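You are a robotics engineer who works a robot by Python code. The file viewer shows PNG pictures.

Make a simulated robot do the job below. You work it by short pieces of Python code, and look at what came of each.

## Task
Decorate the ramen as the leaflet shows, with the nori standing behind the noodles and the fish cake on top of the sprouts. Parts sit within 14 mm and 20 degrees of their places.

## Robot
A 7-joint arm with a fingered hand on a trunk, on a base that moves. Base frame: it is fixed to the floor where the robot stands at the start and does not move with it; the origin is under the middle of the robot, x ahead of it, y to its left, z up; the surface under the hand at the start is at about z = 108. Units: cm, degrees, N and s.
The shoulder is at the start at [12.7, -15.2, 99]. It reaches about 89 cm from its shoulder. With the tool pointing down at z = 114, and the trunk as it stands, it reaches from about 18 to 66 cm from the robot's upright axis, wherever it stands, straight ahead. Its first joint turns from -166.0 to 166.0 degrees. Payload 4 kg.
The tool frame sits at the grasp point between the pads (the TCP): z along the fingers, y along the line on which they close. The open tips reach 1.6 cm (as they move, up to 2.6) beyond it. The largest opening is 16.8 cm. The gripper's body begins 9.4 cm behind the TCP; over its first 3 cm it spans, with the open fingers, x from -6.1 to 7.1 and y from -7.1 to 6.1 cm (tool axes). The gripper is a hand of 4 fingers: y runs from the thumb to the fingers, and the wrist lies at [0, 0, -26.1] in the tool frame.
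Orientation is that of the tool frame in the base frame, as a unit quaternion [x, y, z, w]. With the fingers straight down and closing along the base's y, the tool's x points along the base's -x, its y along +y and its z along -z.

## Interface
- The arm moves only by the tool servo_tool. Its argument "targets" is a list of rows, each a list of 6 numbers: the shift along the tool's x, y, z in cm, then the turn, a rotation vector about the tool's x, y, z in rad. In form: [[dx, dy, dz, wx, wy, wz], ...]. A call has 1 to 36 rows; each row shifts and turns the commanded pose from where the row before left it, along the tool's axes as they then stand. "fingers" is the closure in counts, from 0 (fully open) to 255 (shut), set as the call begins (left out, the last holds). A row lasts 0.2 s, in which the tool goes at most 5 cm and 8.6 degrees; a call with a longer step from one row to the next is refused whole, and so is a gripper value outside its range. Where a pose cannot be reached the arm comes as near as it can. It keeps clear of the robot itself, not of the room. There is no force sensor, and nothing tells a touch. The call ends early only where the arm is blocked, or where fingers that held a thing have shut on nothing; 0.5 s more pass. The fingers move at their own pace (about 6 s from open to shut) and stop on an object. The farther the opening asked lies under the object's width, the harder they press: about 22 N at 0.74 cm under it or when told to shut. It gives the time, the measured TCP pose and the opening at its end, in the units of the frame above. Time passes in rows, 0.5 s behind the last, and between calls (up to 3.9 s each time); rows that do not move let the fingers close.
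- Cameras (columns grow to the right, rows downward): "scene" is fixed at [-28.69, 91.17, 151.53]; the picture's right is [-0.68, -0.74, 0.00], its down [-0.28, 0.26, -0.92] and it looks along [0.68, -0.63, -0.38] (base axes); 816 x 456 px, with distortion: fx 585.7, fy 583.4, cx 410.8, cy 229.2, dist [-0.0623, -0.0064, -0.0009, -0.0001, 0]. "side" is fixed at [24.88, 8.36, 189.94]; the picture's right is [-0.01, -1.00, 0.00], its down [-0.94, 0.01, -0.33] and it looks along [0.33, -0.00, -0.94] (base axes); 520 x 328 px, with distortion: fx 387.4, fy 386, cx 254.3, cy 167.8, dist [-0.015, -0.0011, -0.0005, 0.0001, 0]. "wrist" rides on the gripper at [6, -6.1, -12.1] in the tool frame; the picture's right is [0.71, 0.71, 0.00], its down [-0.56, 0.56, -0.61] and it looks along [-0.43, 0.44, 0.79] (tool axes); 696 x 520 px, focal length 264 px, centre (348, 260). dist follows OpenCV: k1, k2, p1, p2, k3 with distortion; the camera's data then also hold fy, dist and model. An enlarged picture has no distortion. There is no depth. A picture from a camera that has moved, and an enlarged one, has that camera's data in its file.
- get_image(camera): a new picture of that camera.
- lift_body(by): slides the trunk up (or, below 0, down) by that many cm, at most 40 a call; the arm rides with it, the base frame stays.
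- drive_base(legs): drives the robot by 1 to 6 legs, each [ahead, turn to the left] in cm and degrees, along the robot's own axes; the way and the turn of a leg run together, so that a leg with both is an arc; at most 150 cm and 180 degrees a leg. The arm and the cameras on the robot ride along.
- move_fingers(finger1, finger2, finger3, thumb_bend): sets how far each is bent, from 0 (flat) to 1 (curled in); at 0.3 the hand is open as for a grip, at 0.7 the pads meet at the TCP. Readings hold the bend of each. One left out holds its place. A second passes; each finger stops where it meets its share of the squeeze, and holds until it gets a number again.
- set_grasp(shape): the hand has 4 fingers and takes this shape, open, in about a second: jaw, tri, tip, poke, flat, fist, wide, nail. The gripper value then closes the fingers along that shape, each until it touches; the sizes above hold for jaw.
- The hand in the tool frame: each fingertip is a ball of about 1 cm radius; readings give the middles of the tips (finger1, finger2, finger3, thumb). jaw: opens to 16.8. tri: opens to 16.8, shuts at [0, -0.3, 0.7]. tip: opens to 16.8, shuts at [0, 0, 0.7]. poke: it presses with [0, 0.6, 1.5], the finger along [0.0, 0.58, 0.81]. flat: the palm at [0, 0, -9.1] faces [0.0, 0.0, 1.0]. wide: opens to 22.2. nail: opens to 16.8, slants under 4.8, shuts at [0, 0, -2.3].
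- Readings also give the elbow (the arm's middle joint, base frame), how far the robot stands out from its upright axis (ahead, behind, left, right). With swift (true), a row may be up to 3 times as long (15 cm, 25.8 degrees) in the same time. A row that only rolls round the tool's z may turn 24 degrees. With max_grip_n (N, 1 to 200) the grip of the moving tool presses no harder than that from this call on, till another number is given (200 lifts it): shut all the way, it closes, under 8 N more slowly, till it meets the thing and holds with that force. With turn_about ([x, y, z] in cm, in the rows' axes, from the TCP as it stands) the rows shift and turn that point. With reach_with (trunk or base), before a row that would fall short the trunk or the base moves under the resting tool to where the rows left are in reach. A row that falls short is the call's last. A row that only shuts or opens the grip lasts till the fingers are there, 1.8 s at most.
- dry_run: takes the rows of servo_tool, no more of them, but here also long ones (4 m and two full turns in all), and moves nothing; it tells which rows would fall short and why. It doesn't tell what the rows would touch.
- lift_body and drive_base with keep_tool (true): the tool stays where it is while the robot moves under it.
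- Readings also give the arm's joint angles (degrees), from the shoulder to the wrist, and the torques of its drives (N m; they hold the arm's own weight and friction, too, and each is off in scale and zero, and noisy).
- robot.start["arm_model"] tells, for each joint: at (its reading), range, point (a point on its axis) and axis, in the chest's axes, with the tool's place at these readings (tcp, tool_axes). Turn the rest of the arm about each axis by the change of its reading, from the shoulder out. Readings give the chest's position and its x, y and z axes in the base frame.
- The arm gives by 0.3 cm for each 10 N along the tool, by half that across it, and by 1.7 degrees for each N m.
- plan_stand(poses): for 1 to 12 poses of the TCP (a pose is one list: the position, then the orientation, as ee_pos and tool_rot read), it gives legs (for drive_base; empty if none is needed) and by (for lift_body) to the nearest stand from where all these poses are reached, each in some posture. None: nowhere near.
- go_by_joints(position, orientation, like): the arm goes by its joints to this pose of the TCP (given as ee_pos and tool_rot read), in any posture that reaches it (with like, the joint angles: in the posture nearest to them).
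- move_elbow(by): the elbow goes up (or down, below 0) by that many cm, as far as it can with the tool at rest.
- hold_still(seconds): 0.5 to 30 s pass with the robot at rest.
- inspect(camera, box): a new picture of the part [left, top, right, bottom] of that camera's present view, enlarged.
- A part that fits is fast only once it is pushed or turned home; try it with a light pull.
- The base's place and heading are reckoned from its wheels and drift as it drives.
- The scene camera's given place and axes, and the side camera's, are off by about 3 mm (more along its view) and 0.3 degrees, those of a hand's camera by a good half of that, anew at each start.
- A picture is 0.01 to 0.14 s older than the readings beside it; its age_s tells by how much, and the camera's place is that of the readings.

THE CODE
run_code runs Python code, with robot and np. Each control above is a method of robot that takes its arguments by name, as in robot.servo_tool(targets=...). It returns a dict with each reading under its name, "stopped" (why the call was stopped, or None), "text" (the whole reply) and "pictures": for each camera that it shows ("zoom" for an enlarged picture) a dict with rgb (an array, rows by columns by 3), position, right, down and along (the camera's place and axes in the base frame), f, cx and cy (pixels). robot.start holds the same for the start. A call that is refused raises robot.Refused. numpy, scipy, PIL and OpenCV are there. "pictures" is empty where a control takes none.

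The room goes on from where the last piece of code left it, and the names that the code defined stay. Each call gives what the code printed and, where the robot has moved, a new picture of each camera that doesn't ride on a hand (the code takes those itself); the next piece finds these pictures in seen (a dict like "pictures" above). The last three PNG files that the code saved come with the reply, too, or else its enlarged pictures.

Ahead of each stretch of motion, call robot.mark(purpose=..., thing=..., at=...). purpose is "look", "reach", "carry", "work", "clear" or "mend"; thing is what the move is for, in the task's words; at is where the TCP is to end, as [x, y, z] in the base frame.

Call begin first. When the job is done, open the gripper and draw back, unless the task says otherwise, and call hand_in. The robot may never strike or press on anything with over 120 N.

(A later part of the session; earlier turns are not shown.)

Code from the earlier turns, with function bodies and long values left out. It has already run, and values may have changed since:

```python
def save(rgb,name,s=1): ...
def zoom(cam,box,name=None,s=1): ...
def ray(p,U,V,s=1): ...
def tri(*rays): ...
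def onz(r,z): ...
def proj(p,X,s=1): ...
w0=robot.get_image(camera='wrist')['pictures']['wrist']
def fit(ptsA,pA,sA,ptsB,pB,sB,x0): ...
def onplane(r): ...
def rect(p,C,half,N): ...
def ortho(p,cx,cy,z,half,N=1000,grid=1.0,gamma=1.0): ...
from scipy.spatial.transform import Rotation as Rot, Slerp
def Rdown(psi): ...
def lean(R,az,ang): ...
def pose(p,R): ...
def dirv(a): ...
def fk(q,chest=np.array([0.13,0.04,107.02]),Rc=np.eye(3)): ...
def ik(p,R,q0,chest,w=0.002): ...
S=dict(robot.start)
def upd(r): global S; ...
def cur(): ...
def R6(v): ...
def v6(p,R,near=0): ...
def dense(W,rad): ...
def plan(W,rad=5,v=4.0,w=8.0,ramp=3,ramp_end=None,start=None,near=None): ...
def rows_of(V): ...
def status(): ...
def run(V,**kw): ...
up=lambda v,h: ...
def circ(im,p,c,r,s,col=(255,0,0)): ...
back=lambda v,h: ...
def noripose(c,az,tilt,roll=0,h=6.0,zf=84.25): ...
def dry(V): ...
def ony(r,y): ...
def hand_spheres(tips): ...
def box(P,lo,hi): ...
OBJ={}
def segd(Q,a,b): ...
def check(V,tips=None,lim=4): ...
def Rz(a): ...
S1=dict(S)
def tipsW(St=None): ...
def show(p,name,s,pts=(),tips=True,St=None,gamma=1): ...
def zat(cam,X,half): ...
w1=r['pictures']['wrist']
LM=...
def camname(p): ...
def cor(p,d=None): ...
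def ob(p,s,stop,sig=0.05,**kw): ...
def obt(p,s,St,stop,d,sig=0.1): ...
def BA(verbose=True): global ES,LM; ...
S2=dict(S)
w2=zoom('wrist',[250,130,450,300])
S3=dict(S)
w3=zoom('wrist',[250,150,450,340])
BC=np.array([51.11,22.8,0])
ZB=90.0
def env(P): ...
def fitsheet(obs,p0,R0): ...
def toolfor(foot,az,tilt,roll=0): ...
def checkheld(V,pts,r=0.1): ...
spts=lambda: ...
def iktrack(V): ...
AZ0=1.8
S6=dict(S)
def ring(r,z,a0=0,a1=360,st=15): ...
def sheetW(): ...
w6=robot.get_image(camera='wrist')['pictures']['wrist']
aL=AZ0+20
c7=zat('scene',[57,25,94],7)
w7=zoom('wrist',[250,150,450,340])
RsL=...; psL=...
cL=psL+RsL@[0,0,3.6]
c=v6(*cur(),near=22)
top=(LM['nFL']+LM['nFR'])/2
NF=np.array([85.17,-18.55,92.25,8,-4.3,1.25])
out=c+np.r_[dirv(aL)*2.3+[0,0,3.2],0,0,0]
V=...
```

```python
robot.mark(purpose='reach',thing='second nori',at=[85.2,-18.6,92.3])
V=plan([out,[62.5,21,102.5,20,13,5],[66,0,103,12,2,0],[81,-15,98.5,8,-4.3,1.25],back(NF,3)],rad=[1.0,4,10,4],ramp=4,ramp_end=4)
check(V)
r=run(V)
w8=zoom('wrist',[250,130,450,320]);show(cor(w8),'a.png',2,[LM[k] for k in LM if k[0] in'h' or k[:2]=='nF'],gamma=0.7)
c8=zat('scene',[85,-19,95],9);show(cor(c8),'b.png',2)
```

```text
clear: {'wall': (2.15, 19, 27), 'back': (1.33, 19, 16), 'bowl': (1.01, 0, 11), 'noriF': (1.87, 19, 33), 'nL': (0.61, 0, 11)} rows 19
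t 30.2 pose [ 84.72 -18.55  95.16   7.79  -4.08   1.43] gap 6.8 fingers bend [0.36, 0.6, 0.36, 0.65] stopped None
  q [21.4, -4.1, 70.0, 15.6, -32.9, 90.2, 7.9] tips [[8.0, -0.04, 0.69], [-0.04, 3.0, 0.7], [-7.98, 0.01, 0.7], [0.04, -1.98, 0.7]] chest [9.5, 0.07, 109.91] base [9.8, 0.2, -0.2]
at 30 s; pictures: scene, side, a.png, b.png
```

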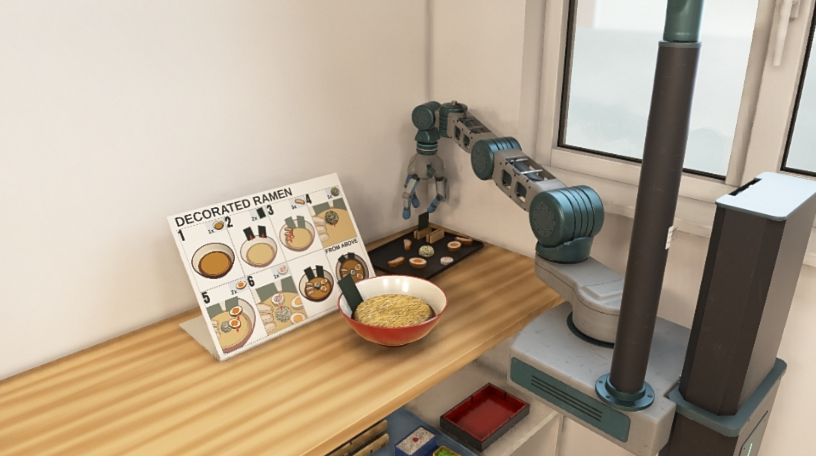

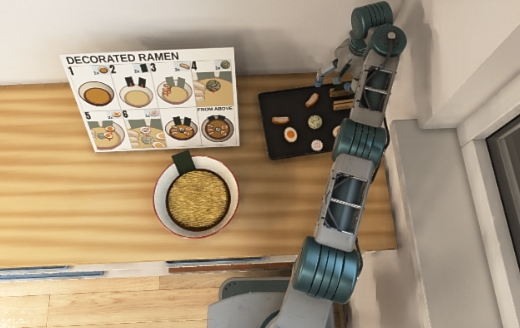

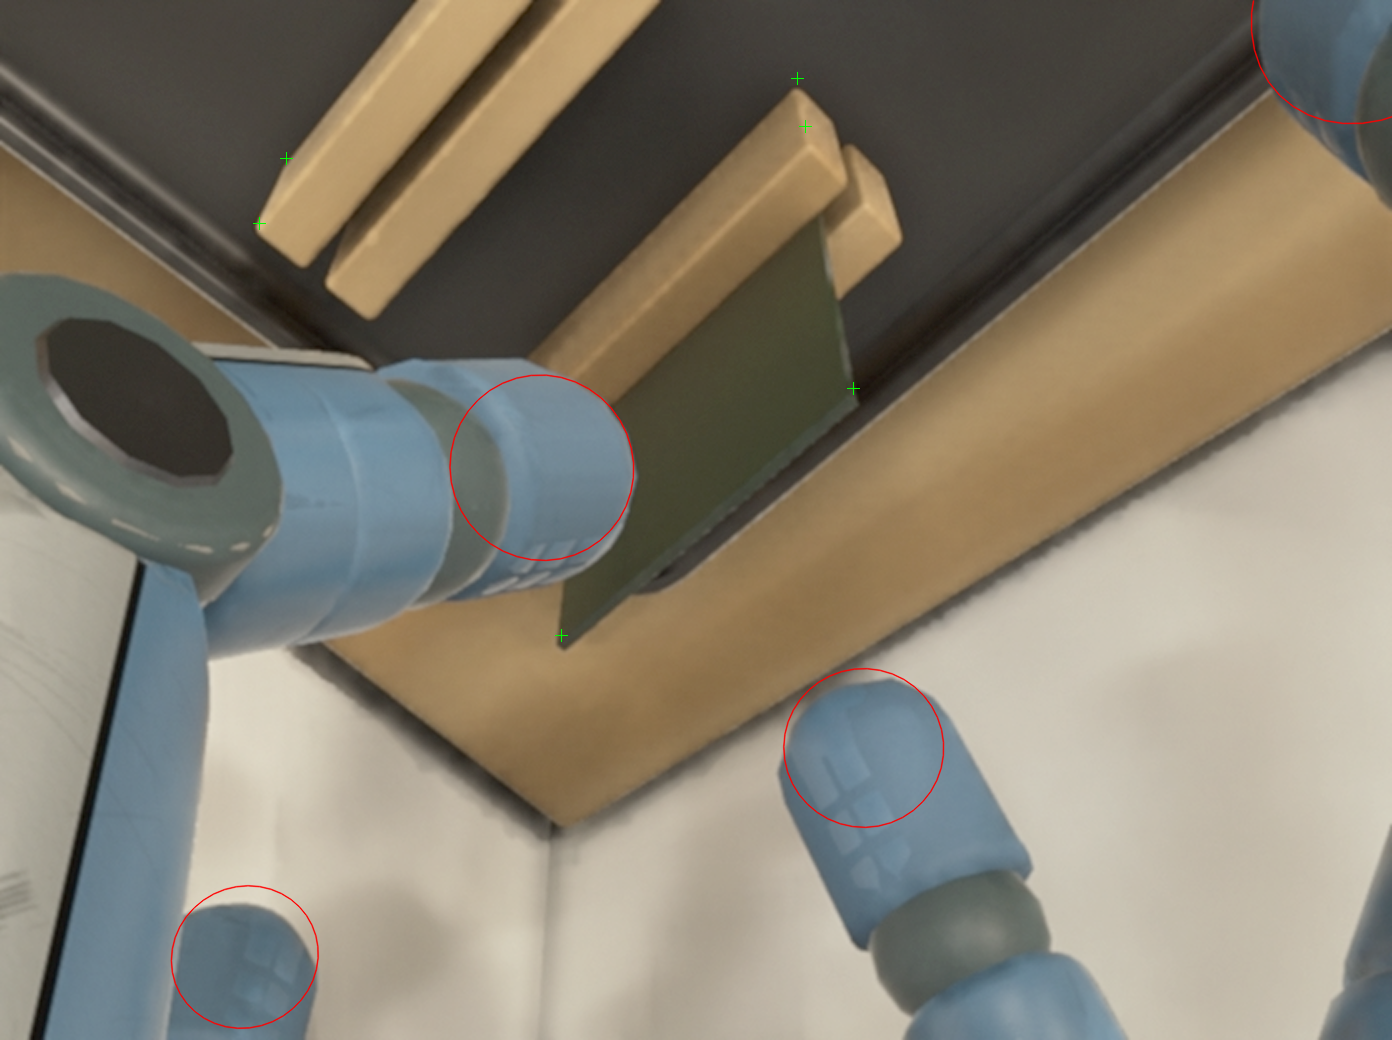

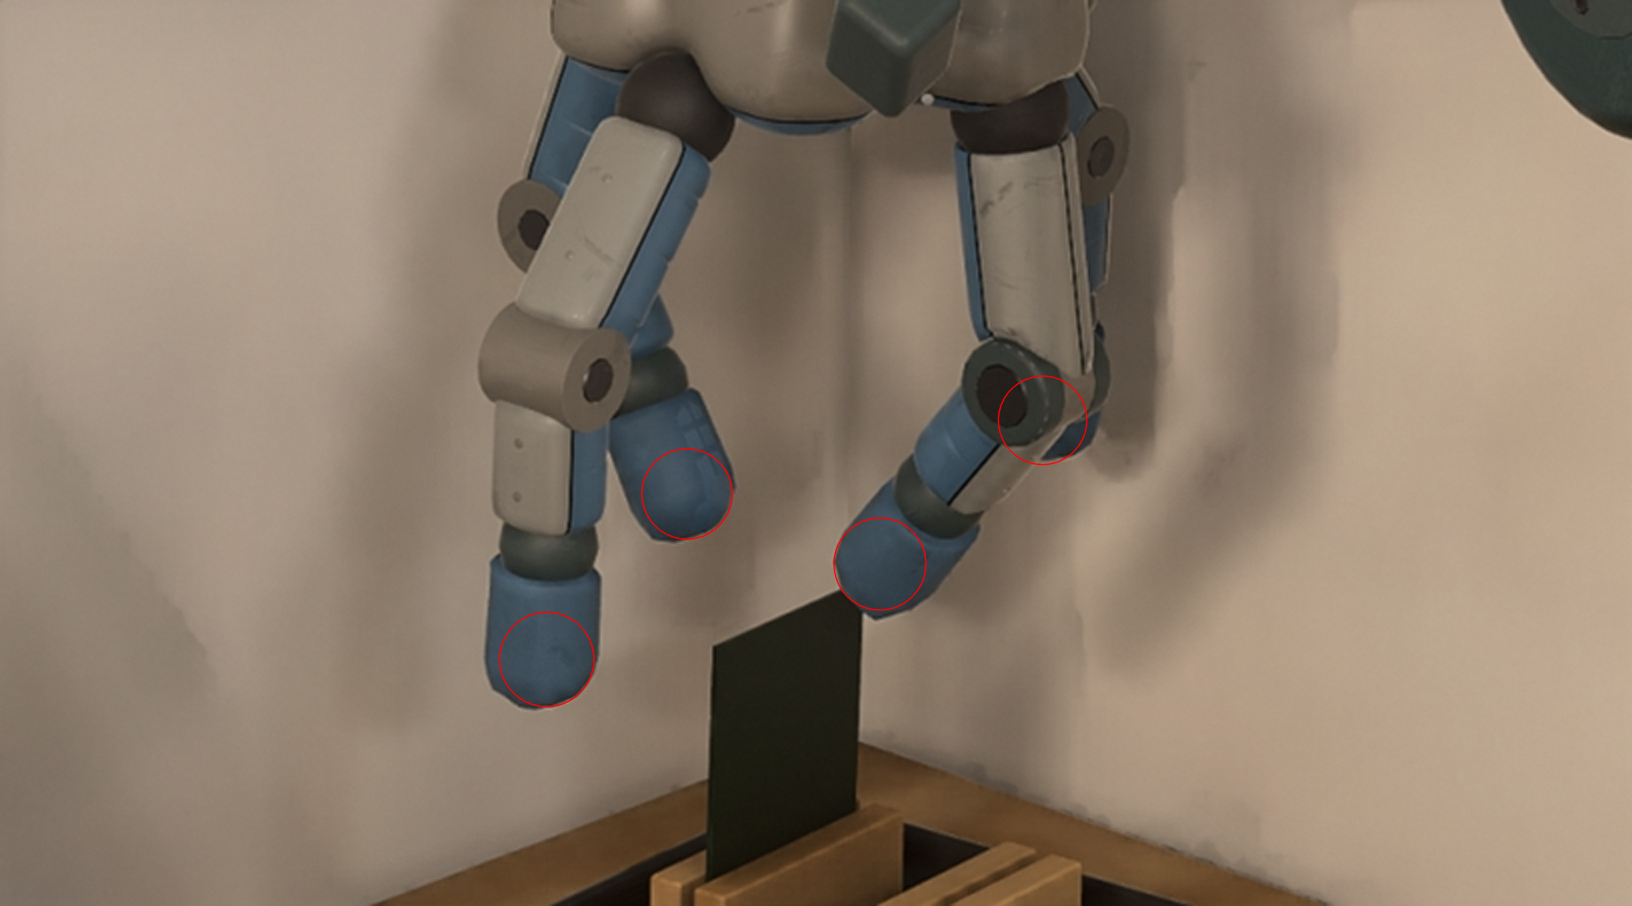

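```python
c=v6(*cur(),near=8);st=0.5*(c+V[-1])
NF=np.array([85.22,-18.58,92.2,8,-4.6,1.5])
V=plan([NF],v=1,ramp=2,start=st);d_=dry(V);print(d_)
if d_.startswith('every'):
    r=run(V)
    w8=zoom('wrist',[250,150,450,340]);show(cor(w8),'a.png',2,[LM[k] for k in LM if k[0] in'h' or k[:2]=='nF'],gamma=0.7)
```

```text
every row is in reach
t 31.4 pose [ 85.08 -18.63  92.25   7.79  -4.35   1.82] gap 6.8 fingers bend [0.36, 0.6, 0.36, 0.65] stopped None
  q [22.3, -5.0, 77.4, 7.4, -36.5, 90.7, 11.4] tips [[8.0, -0.04, 0.69], [-0.04, 3.0, 0.7], [-7.98, 0.01, 0.7], [0.04, -1.98, 0.7]] chest [9.5, 0.05, 109.91] base [9.8, 0.2, -0.2]
at 31 s; pictures: scene, side, a.png
```

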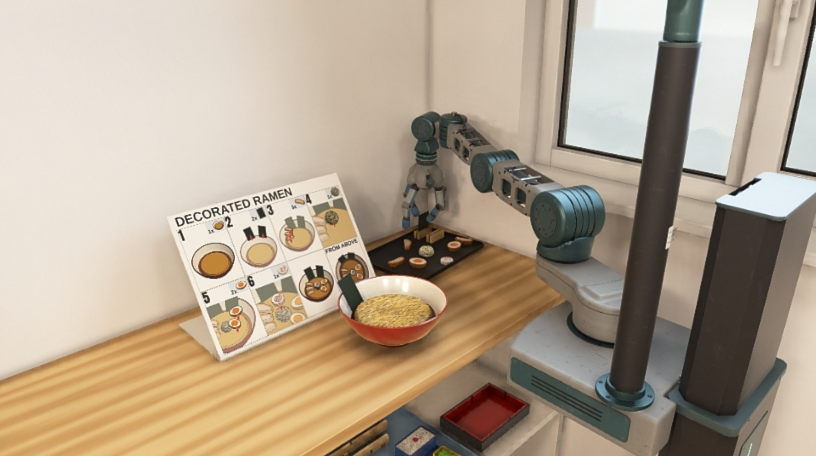

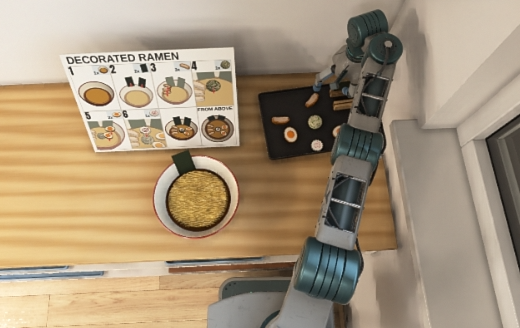

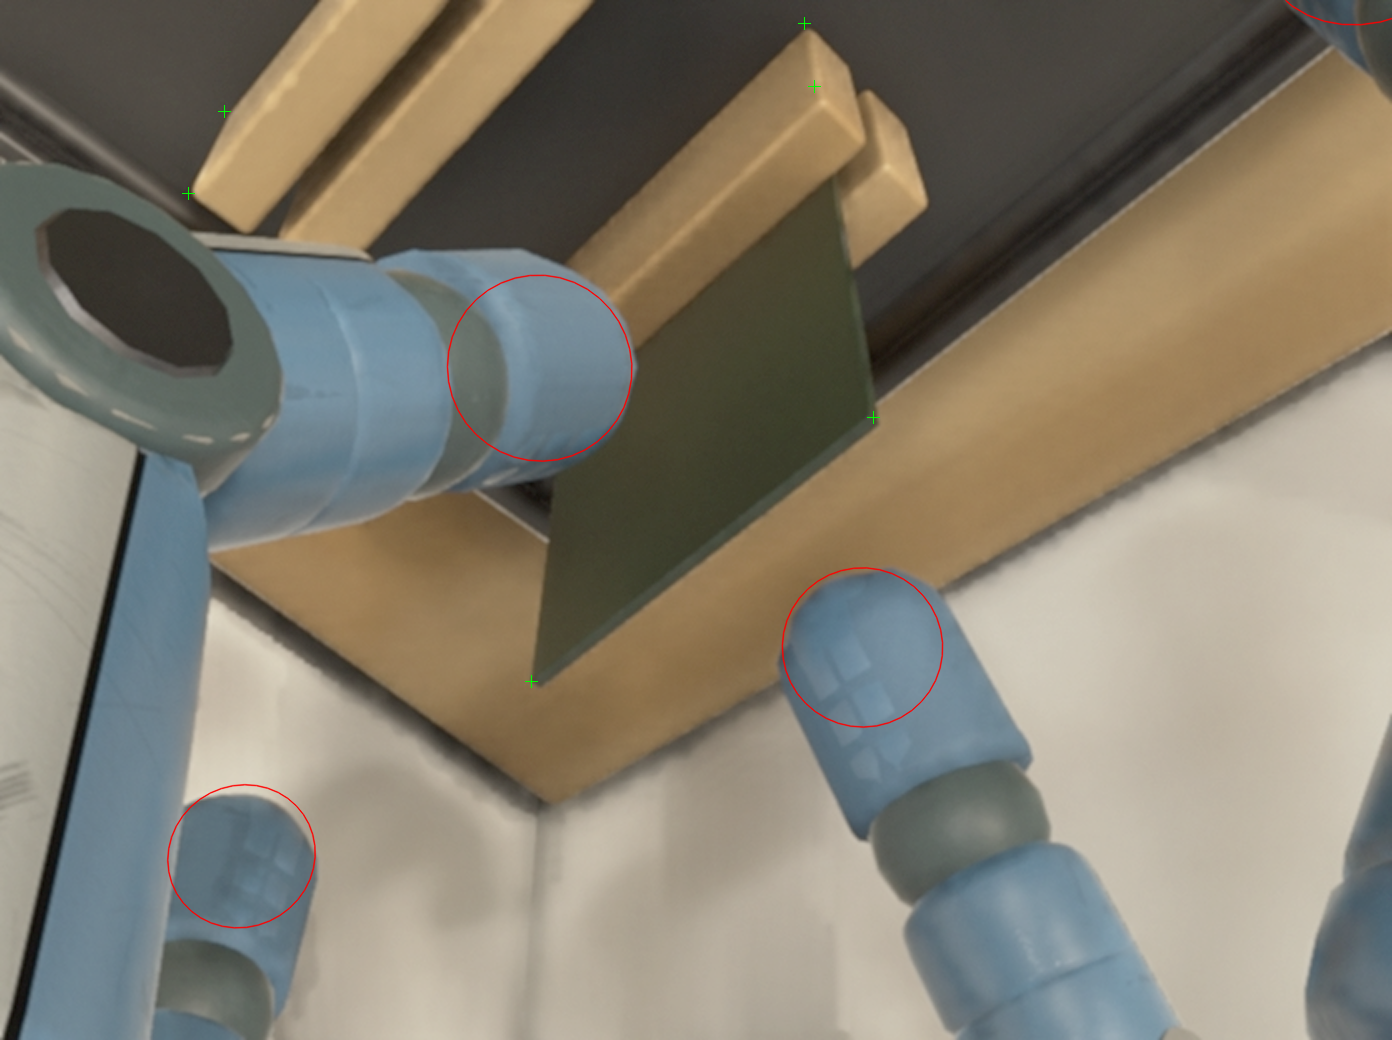

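```python
c=v6(*cur(),near=8)
aR=AZ0-20
nRh=np.array([60.5,20.0,98.7,-18,14,0.5])
for first in ([-0.2,0,3,0,0,0],[-0.3,0,3,0,-1,0],[-0.15,0,3,0,0,-0.5]):
    V=plan([c+first,[80,-15,99,6,-4.3,1.25],[64,0,103,-5,4,0],nRh+[0,-1,3.5,0,0,0],nRh],rad=[0.5,4,10,2.5],ramp=5)
    print(dry(V))
iktrack(V)
```

```text
every row is in reach
every row is in reach
every row is in reach
[ 21.  -4.  76.   9. -34.  91.   8.] 0.0
[ 35. -21.  66.  20. -46.  90.  25.] 0.0
[ 57. -56.  55.  33. -53.  91.  49.] 0.0
[ 64. -74.  44.  49. -50.  90.  64.] 0.0
[ 45. -66.  33.  68. -46.  86.  78.] 0.0
[ 15. -40.  29.  78. -51.  83.  93.] 0.0
[ 22. -51.  35.  75. -43.  81.  90.] 0.0
[ 22. -51.  35.  75. -43.  81.  90.] 0.0
at 31 s; pictures: scene, side
```

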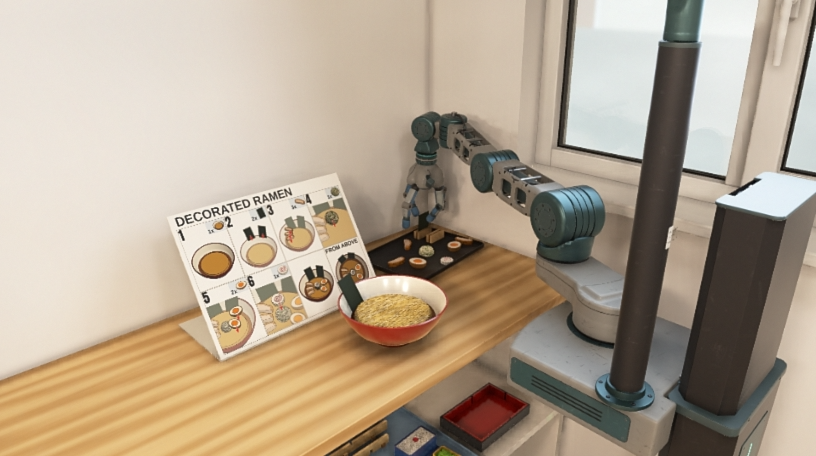

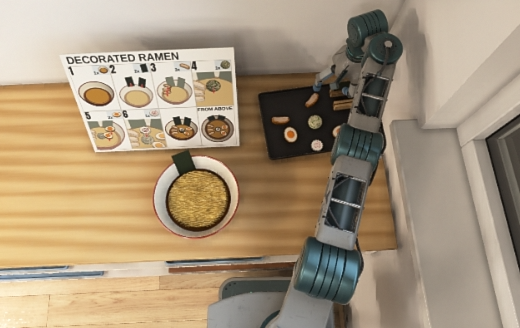

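```python
r=upd(robot.move_fingers(finger2=0.70,thumb_bend=0.718));status()
r=upd(robot.servo_tool(targets=[[0]*6]*8,max_grip_n=5));status()
w8=zoom('wrist',[250,150,450,340]);show(cor(w8),'a.png',2,[LM[k] for k in LM if k[0] in'h' or k[:2]=='nF'],gamma=0.7)
c=v6(*cur(),near=8)
V=plan([c+[-0.2,0,3,0,0,0],[80,-15,99,6,-5,-2],[64,0,103,-5,0,-5],nRh+[0,-1,3.5,0,0,0],nRh],rad=[0.5,4,10,2.5],ramp=5);iktrack(V);print(dry(V))
```

```text
t 32.6 pose [ 85.09 -18.63  92.23   7.79  -4.42   1.73] gap 6.57 fingers bend [0.36, 0.64, 0.36, 0.71] stopped None
  q [22.2, -4.9, 77.3, 7.6, -36.3, 90.6, 11.2] tips [[8.0, -0.04, 0.69], [-0.02, 2.22, 0.78], [-7.98, 0.01, 0.7], [-0.04, -0.79, 0.54]] chest [9.5, 0.06, 109.91] base [9.8, 0.2, -0.2]
t 34.8 pose [ 85.09 -18.63  92.23   7.79  -4.42   1.73] gap 6.57 fingers bend [0.36, 0.69, 0.36, 0.71] stopped None
  q [22.2, -4.9, 77.3, 7.6, -36.3, 90.6, 11.2] tips [[8.0, -0.04, 0.69], [-0.06, 1.07, 0.72], [-7.98, 0.01, 0.7], [-0.04, -0.79, 0.54]] chest [9.5, 0.06, 109.91] base [9.8, 0.2, -0.2]
[ 21.  -4.  76.   9. -34.  91.   9.] 0.0
[ 34. -19.  64.  23. -47.  88.  26.] 0.0
[ 59. -56.  54.  35. -55.  86.  50.] 0.0
[ 71. -78.  46.  47. -55.  85.  66.] 0.0
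[ 52. -73.  36.  64. -50.  84.  81.] 0.0
[ 16. -42.  30.  76. -54.  83.  96.] 0.0
[ 23. -53.  36.  72. -47.  81.  94.] 0.0
[ 23. -53.  36.  72. -47.  81.  94.] 0.0
every row is in reach
at 35 s; pictures: scene, side, a.png
```

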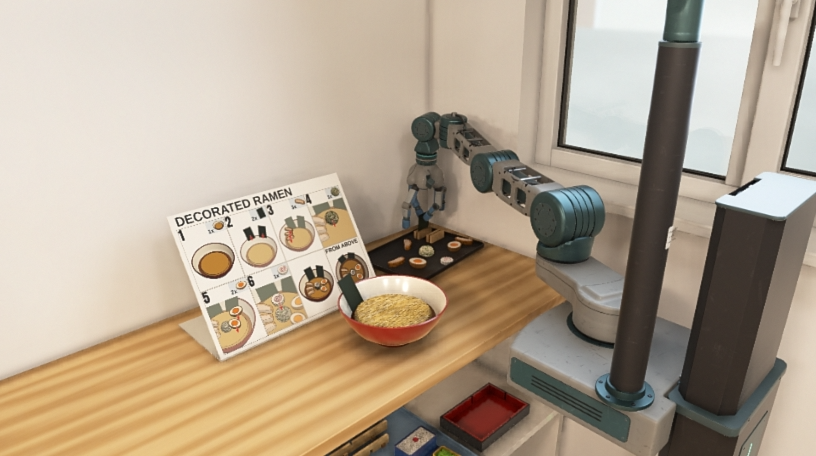

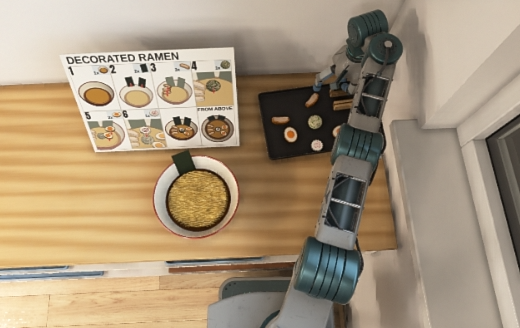

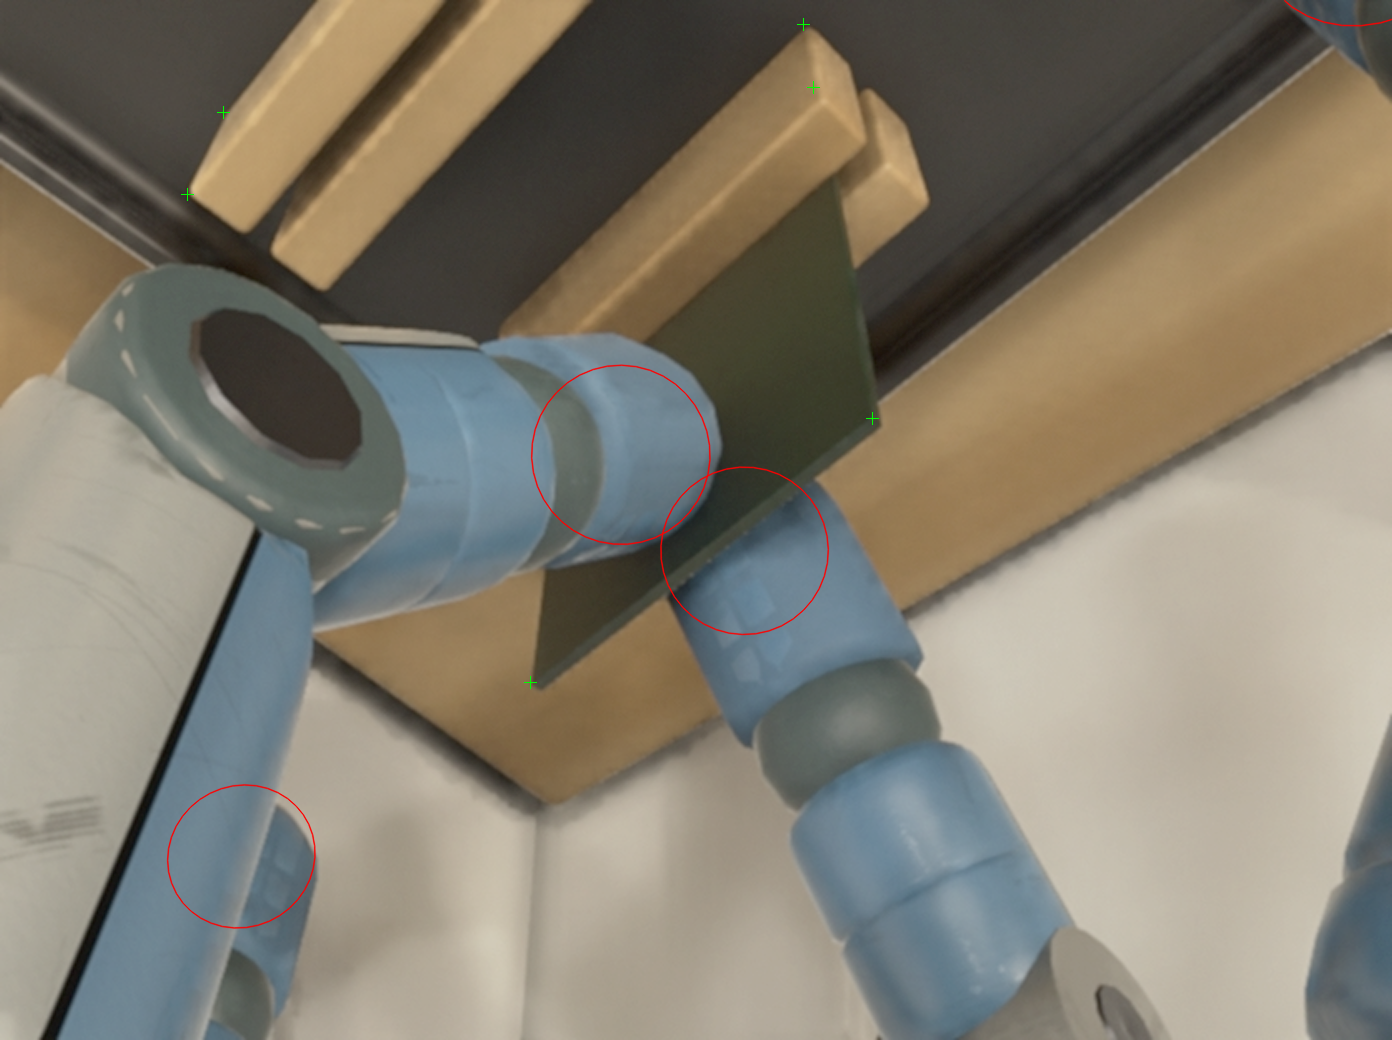

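```python
robot.mark(purpose='carry',thing='second nori',at=[60.5,19.8,96.4])
OBJ.pop('noriF')
V=plan([c+[-0.2,0.0,3.1,0,-0.3,0]],v=1,ramp=3,ramp_end=2)
r=run(V)
w9=zoom('wrist',[250,150,450,340]);show(cor(w9),'a.png',2,gamma=0.7)
c9=zat('scene',[85,-19,92],7);show(cor(c9),'b.png',2,gamma=0.7)
```

```text
t 36.5 pose [ 84.89 -18.6   95.25   7.79  -4.72   1.38] gap 6.57 fingers bend [0.36, 0.7, 0.36, 0.71] stopped None
  q [21.7, -4.2, 70.1, 15.2, -33.8, 89.8, 8.6] tips [[8.0, -0.04, 0.69], [-0.02, 1.0, 0.78], [-7.98, 0.01, 0.7], [-0.04, -0.79, 0.54]] chest [9.51, 0.07, 109.91] base [9.8, 0.2, -0.2]
at 36 s; pictures: scene, side, a.png, b.png
```

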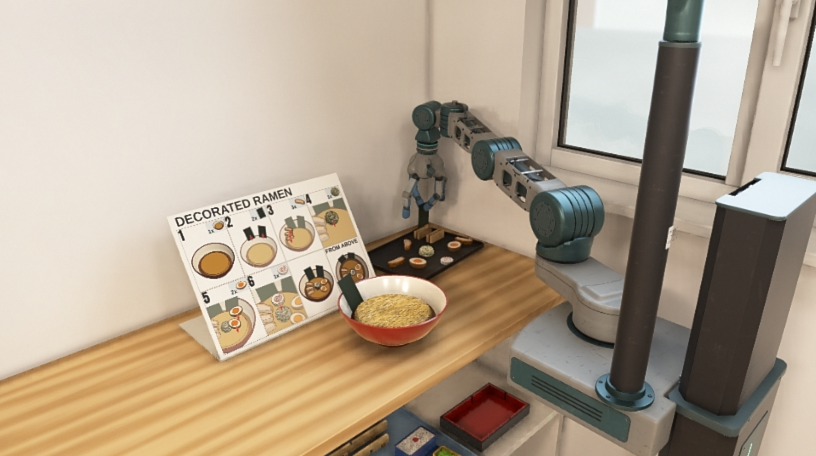

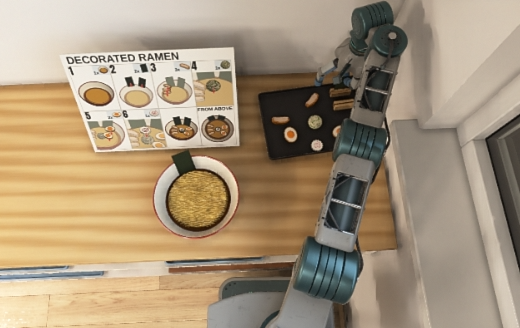

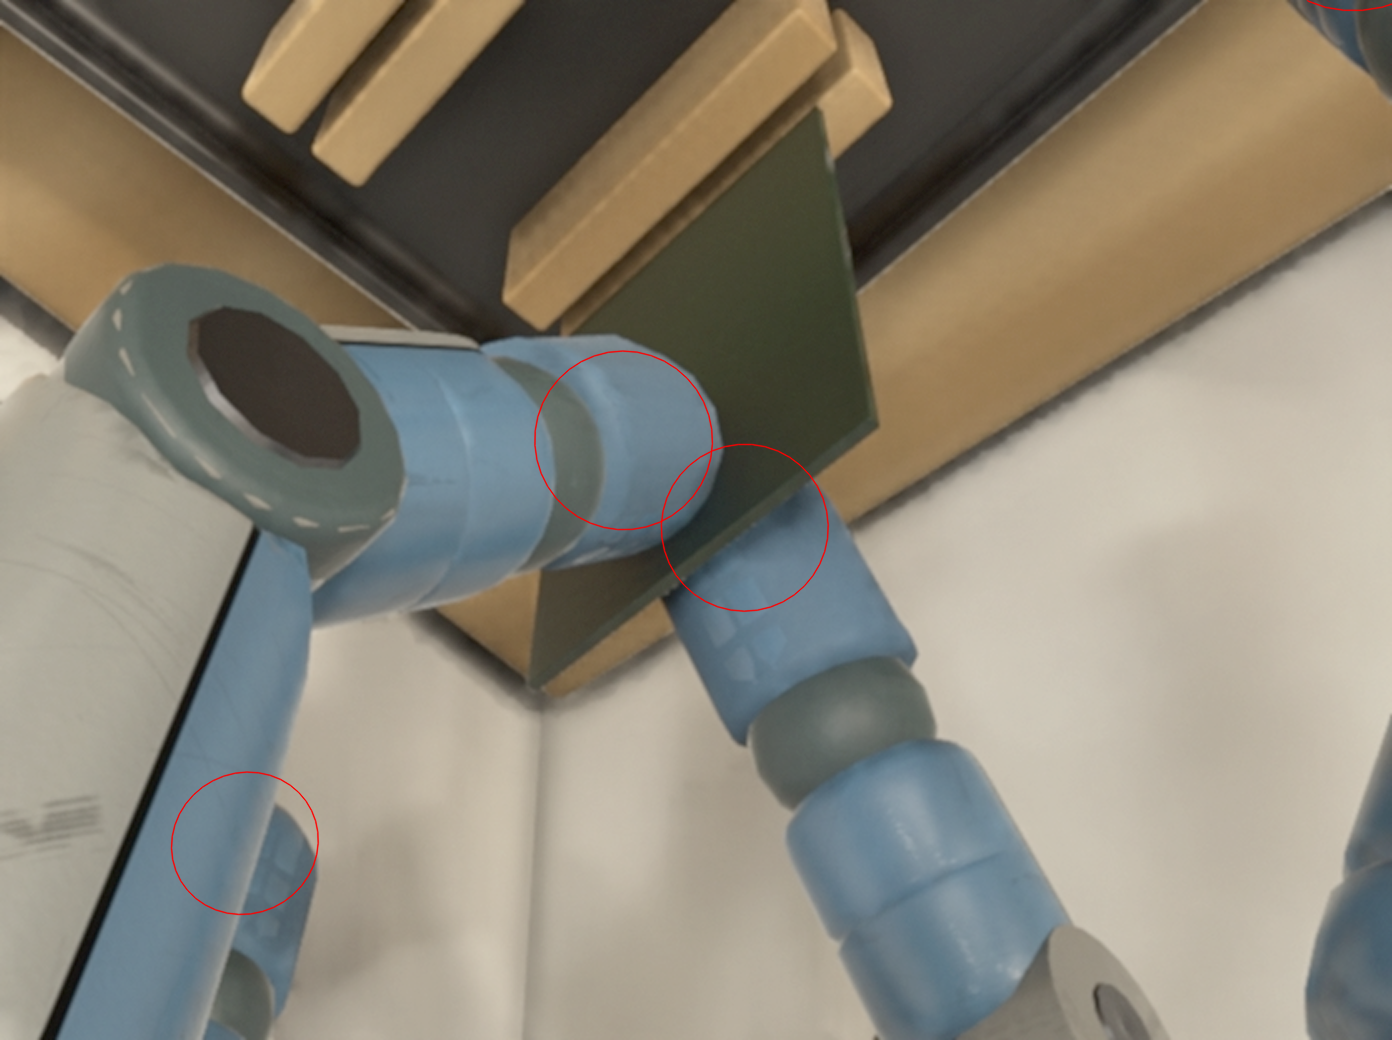

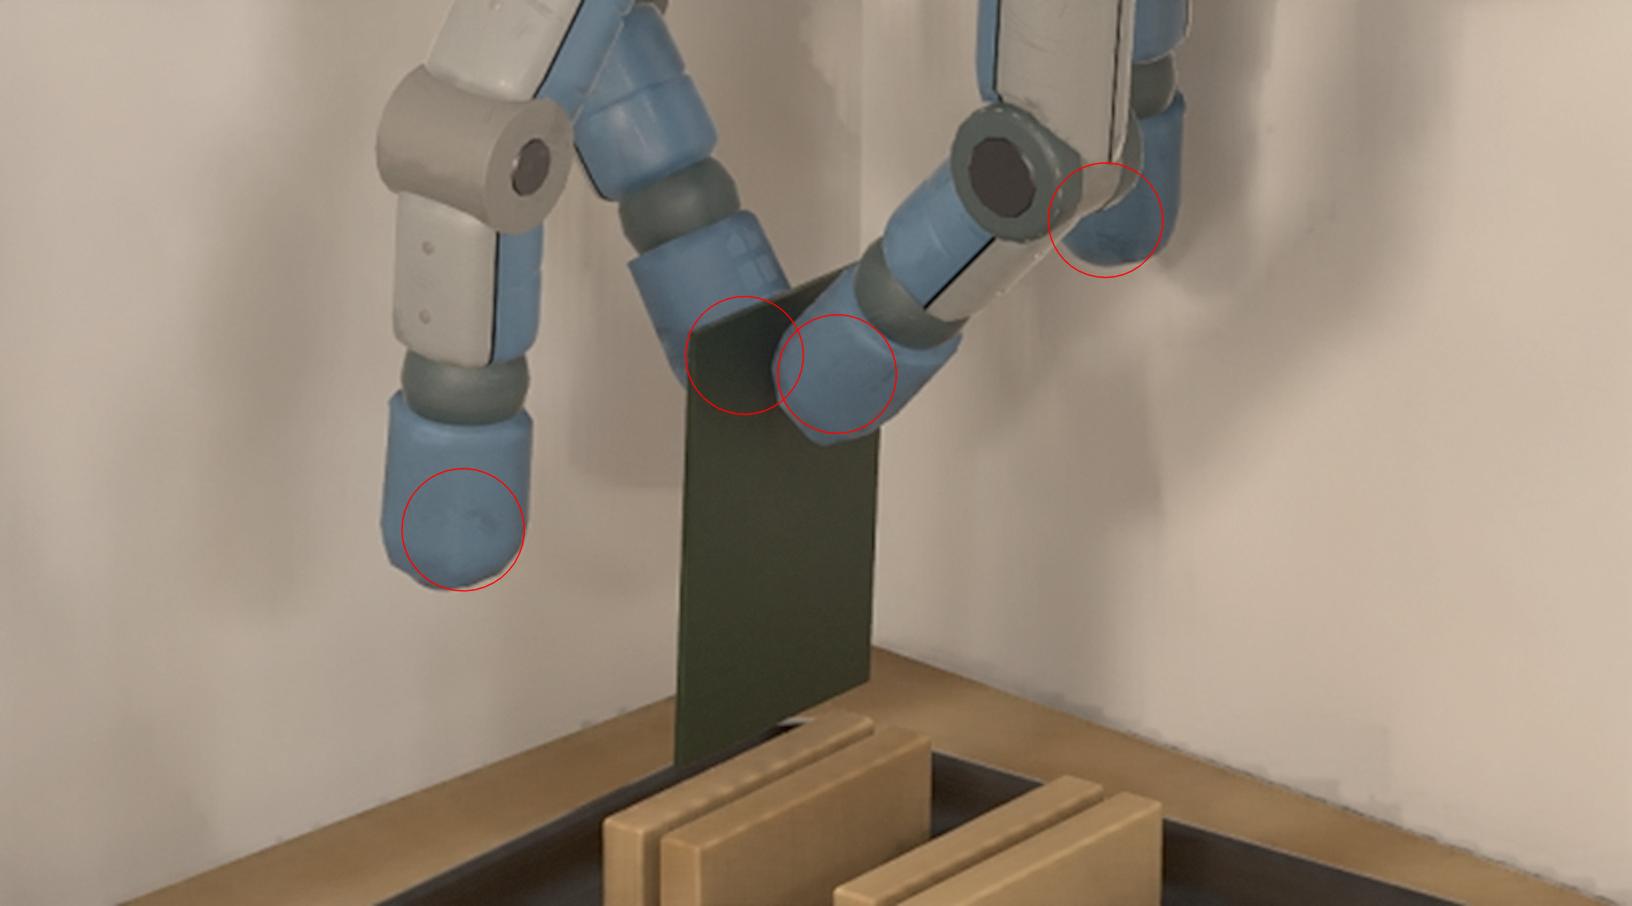

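```python
Ms=[]
for p,St in ((w0,robot.start),(w1,S1),(w2,S2),(w3,S3),(w6,S6),(w9,S)):
    Rt=Rot.from_quat(St['tool_rot']).as_matrix();Ms.append((Rt.T@(p['position']-np.array(St['ee_pos'])),Rt.T@np.stack([p['right'],p['down'],p['along']],1)));print(Ms[-1][0],Rot.from_matrix(Ms[-1][1]).as_rotvec(degrees=True))
MP=np.array([6.0,-6.1,-12.1]);MR=Rot.from_matrix([m[1] for m in Ms]).mean().as_matrix()
def wS(p):
    pt,Rt=cur();q=dict(p);q['position']=pt+Rt@MP;q['right'],q['down'],q['along']=(Rt@MR).T;return q
w9=wS(w9)
ps,Rs=fitsheet([(w9,2,'TL',(877,423)),(w9,2,'BL',(818,108)),(w9,2,'TR',(531,687)),(c9,2,'TL',(691,334)),(c9,2,'BL',(676,767)),(c9,2,'BR',(869,680))],[85,-19,89],Rz(8))
pt,Rt=cur();pin,Rin=Rt.T@(ps-pt),Rt.T@Rs;print(pin,Rin)
nR=toolfor(BC+8.1*dirv(aR)+[0,0,ZB+0.1],aR,15,-2);nRh=toolfor(BC+8.3*dirv(aR)+[0,0,ZB+2.2],aR,15,-2);print(nR,nRh)
V=plan([[81,-16,99.5,6,-5,0],[64,0,103,-8,3,-2],nRh+[0,-1.5,4,0,0,0],nRh],rad=[4,10,2.5],ramp=4)
check(V);checkheld(V,spts());print(dry(V));iktrack(V);check(nR)
```

```text
[  5.88  -6.29 -12.17] [-35.99 -14.8   43.25]
[  5.87  -5.88 -12.28] [-35.86 -15.1   43.5 ]
[  6.05  -6.   -12.35] [-35.96 -14.88  43.35]
[  5.89  -5.88 -12.11] [-35.92 -14.97  43.4 ]
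[  5.78  -6.04 -12.16] [-35.87 -14.75  43.45]
[  5.85  -5.94 -12.32] [-35.96 -14.91  43.31]
sheet foot [ 85.06 -18.35  88.72] yaw,lean,roll [ 7.43 -2.41  0.02] res 0.059836907543953544
[ 0.45 -0.31  6.51] [[-0.01  1.   -0.04]
 [ 1.    0.01  0.04]
 [ 0.04 -0.03 -1.  ]]
[ 60.48  19.72  96.39 -17.24  13.5   -0.19] [ 60.67  19.66  98.49 -17.24  13.5   -0.19]
clear: {'wall': (2.05, 0, 27), 'back': (2.87, 0, 16), 'bowl': (2.79, 17, 11), 'nL': (0.36, 17, 0)} rows 17
held clear {'bowl': (1.08, 17), 'noodles': (1.38, 17), 'holdN': (2.96, 1), 'holdF': (0.9, 0), 'nL': (1.56, 17)}
every row is in reach
[ 23.  -6.  69.  16. -37.  90.  12.] 0.0
[ 45. -36.  58.  29. -49.  89.  35.] 0.0
[ 63. -66.  49.  42. -51.  88.  56.] 0.0
[ 61. -76.  39.  58. -47.  86.  70.] 0.0
[ 28. -51.  29.  75. -50.  84.  88.] 0.0
[ 24. -53.  35.  73. -45.  81.  91.] 0.0
[ 25. -55.  36.  73. -44.  80.  90.] 0.0
clear: {'bowl': (0.71, 0, 11), 'nL': (-0.11, 0, 1)} rows 0
at 36 s; pictures: scene, side
```

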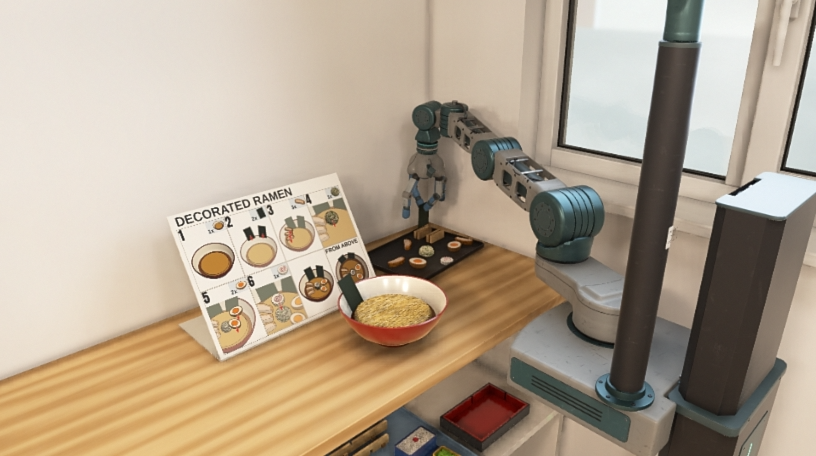

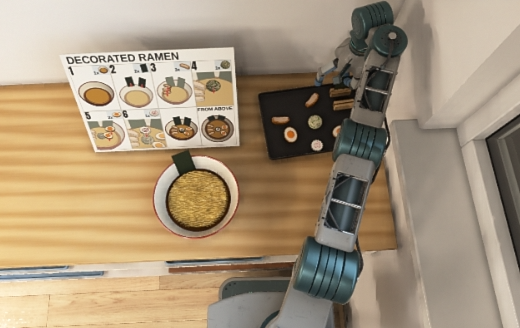

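```python
MP=np.array([5.9,-6.02,-12.21])
tp=np.array(S['fingertips']);tp[0,0]=9.3
for tilt,roll,dy in ((15,-2,0),(18,-2,0),(18,-2,-2),(20,-3,-1)):
    nR=toolfor(BC+8.15*dirv(aR)+[0,0,ZB+0.05],aR+dy,tilt,roll);nRh=toolfor(BC+8.4*dirv(aR)+[0,0,ZB+2.2],aR+dy,tilt,roll);print(nR);check(nR,tp)
    V=plan([[81,-16,99.5,6,-5,0],[64,0,103,-8,3,-2],nRh+[0,-1.5,4,0,-2,0],nRh,nR],rad=[4,10,2.5,0.1],ramp=4);print(dry(V),ik(nR[:3],R6(nR),np.array([0,-30,36,73,-44,80,90.]),np.array(S['chest position'])))
```

```text
[ 60.53  19.71  96.34 -17.24  13.5   -0.19]
clear: {'bowl': (0.66, 0, 11), 'nL': (0.52, 0, 1)} rows 0
every row is in reach (array([ 17.85, -48.39,  30.23,  85.91, -25.96,  73.89,  72.12]), np.float64(0.001342987674390931))
[ 60.84  19.61  96.24 -17.13  16.35  -1.11]
clear: {'bowl': (0.5, 0, 11), 'nL': (0.77, 0, 1)} rows 0
every row is in reach (array([ 16.26, -43.27,  33.34,  82.41, -36.07,  75.76,  78.33]), np.float64(0.0010789856023679274))
[ 60.82  19.54  96.24 -19.13  16.3   -1.68]
clear: {'bowl': (0.5, 0, 11), 'nL': (0.97, 0, 1)} rows 0
every row is in reach (array([ 15.82, -42.4 ,  32.6 ,  83.62, -35.74,  74.97,  79.44]), np.float64(0.0010291645817477985))
[ 61.07  19.61  96.17 -17.86  18.53  -1.07]
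clear: {'bowl': (0.41, 0, 11), 'nL': (1.09, 0, 1)} rows 0
every row is in reach (array([ 12.39, -36.74,  35.23,  80.61, -42.84,  77.45,  83.11]), np.float64(0.0006904313781591658))
at 36 s; pictures: scene, side
```

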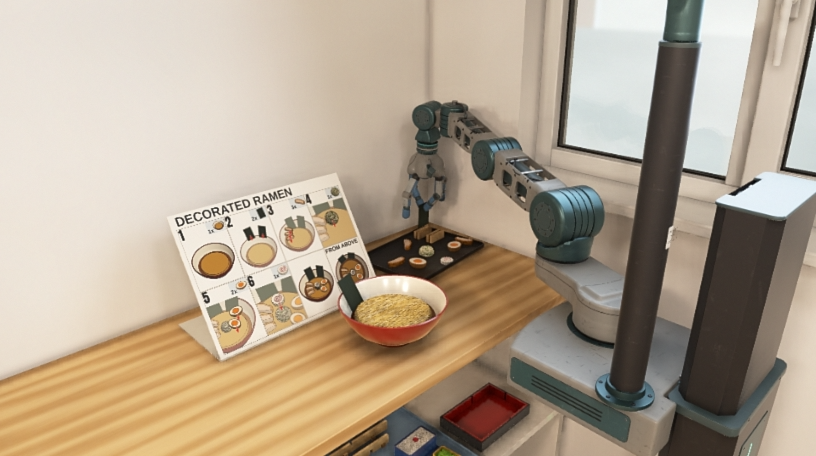

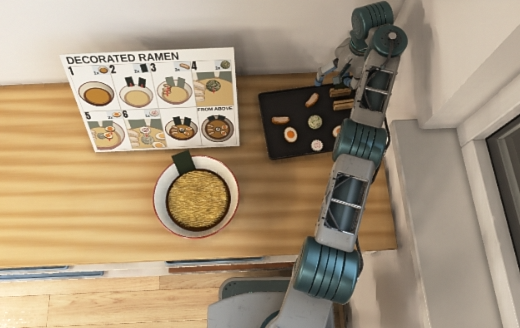

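```python
r=upd(robot.move_fingers(finger1=0.3));status()
w9b=zoom('wrist',[250,150,450,340])
diff=np.abs(w9b['rgb'][60:350,250:450].astype(float)-w9['rgb'][60:350,250:450]).mean();print('diff',diff)
nRh=toolfor(BC+8.4*dirv(aR)+[0,0,ZB+2.3],aR-1.5,18,-2)
V=plan([[81,-16,99.5,6,-5,0],[64,0,103,-8,3,-2],nRh+[0,-1.5,4,0,-2,0],nRh],rad=[4,10,2.5],ramp=4,v=3.5)
check(V,tp);checkheld(V,spts());d_=dry(V);print(d_)
if diff<8 and d_.startswith('every'):
    r=run(V)
    w10=wS(zoom('wrist',[220,120,520,340]));show(cor(w10),'a.png',2,ring(8.69,ZB)+ring(11.18,93.67)+sheetW())
    c10=zat('scene',[58,22,95],8);show(cor(c10),'b.png',2,sheetW(),gamma=0.8)
    s10=zat('side',[57,22,95],13);show(cor(s10),'c.png',3,sheetW())
```

```text
t 37.7 pose [ 84.89 -18.6   95.26   7.79  -4.72   1.38] gap 6.38 fingers bend [0.37, 0.69, 0.36, 0.71] stopped None
  q [21.7, -4.2, 70.1, 15.2, -33.8, 89.8, 8.6] tips [[7.81, 0.05, 0.85], [0.01, 1.0, 0.8], [-7.98, 0.01, 0.7], [-0.01, -0.86, 0.65]] chest [9.5, 0.06, 109.91] base [9.8, 0.2, -0.2]
diff 5.416741379310345
clear: {'wall': (2.05, 0, 27), 'back': (2.87, 0, 16), 'bowl': (2.76, 19, 11), 'nL': (1.26, 19, 0)} rows 19
held clear {'bowl': (0.99, 19), 'noodles': (1.52, 19), 'holdN': (2.95, 2), 'holdF': (0.91, 0), 'nL': (1.58, 19)}
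every row is in reach
t 42.0 pose [ 61.13  19.44  98.43 -18.57  16.38  -1.53] gap 6.95 fingers bend [0.34, 0.7, 0.36, 0.71] stopped None
  q [16.9, -41.9, 35.1, 75.8, -51.3, 79.5, 93.3] tips [[8.46, 0.0, 0.92], [0.05, 0.91, 0.64], [-7.98, 0.01, 0.7], [-0.01, -0.86, 0.65]] chest [9.5, 0.09, 109.91] base [9.8, 0.2, -0.2]
at 42 s; pictures: scene, side, a.png, b.png, c.png
```

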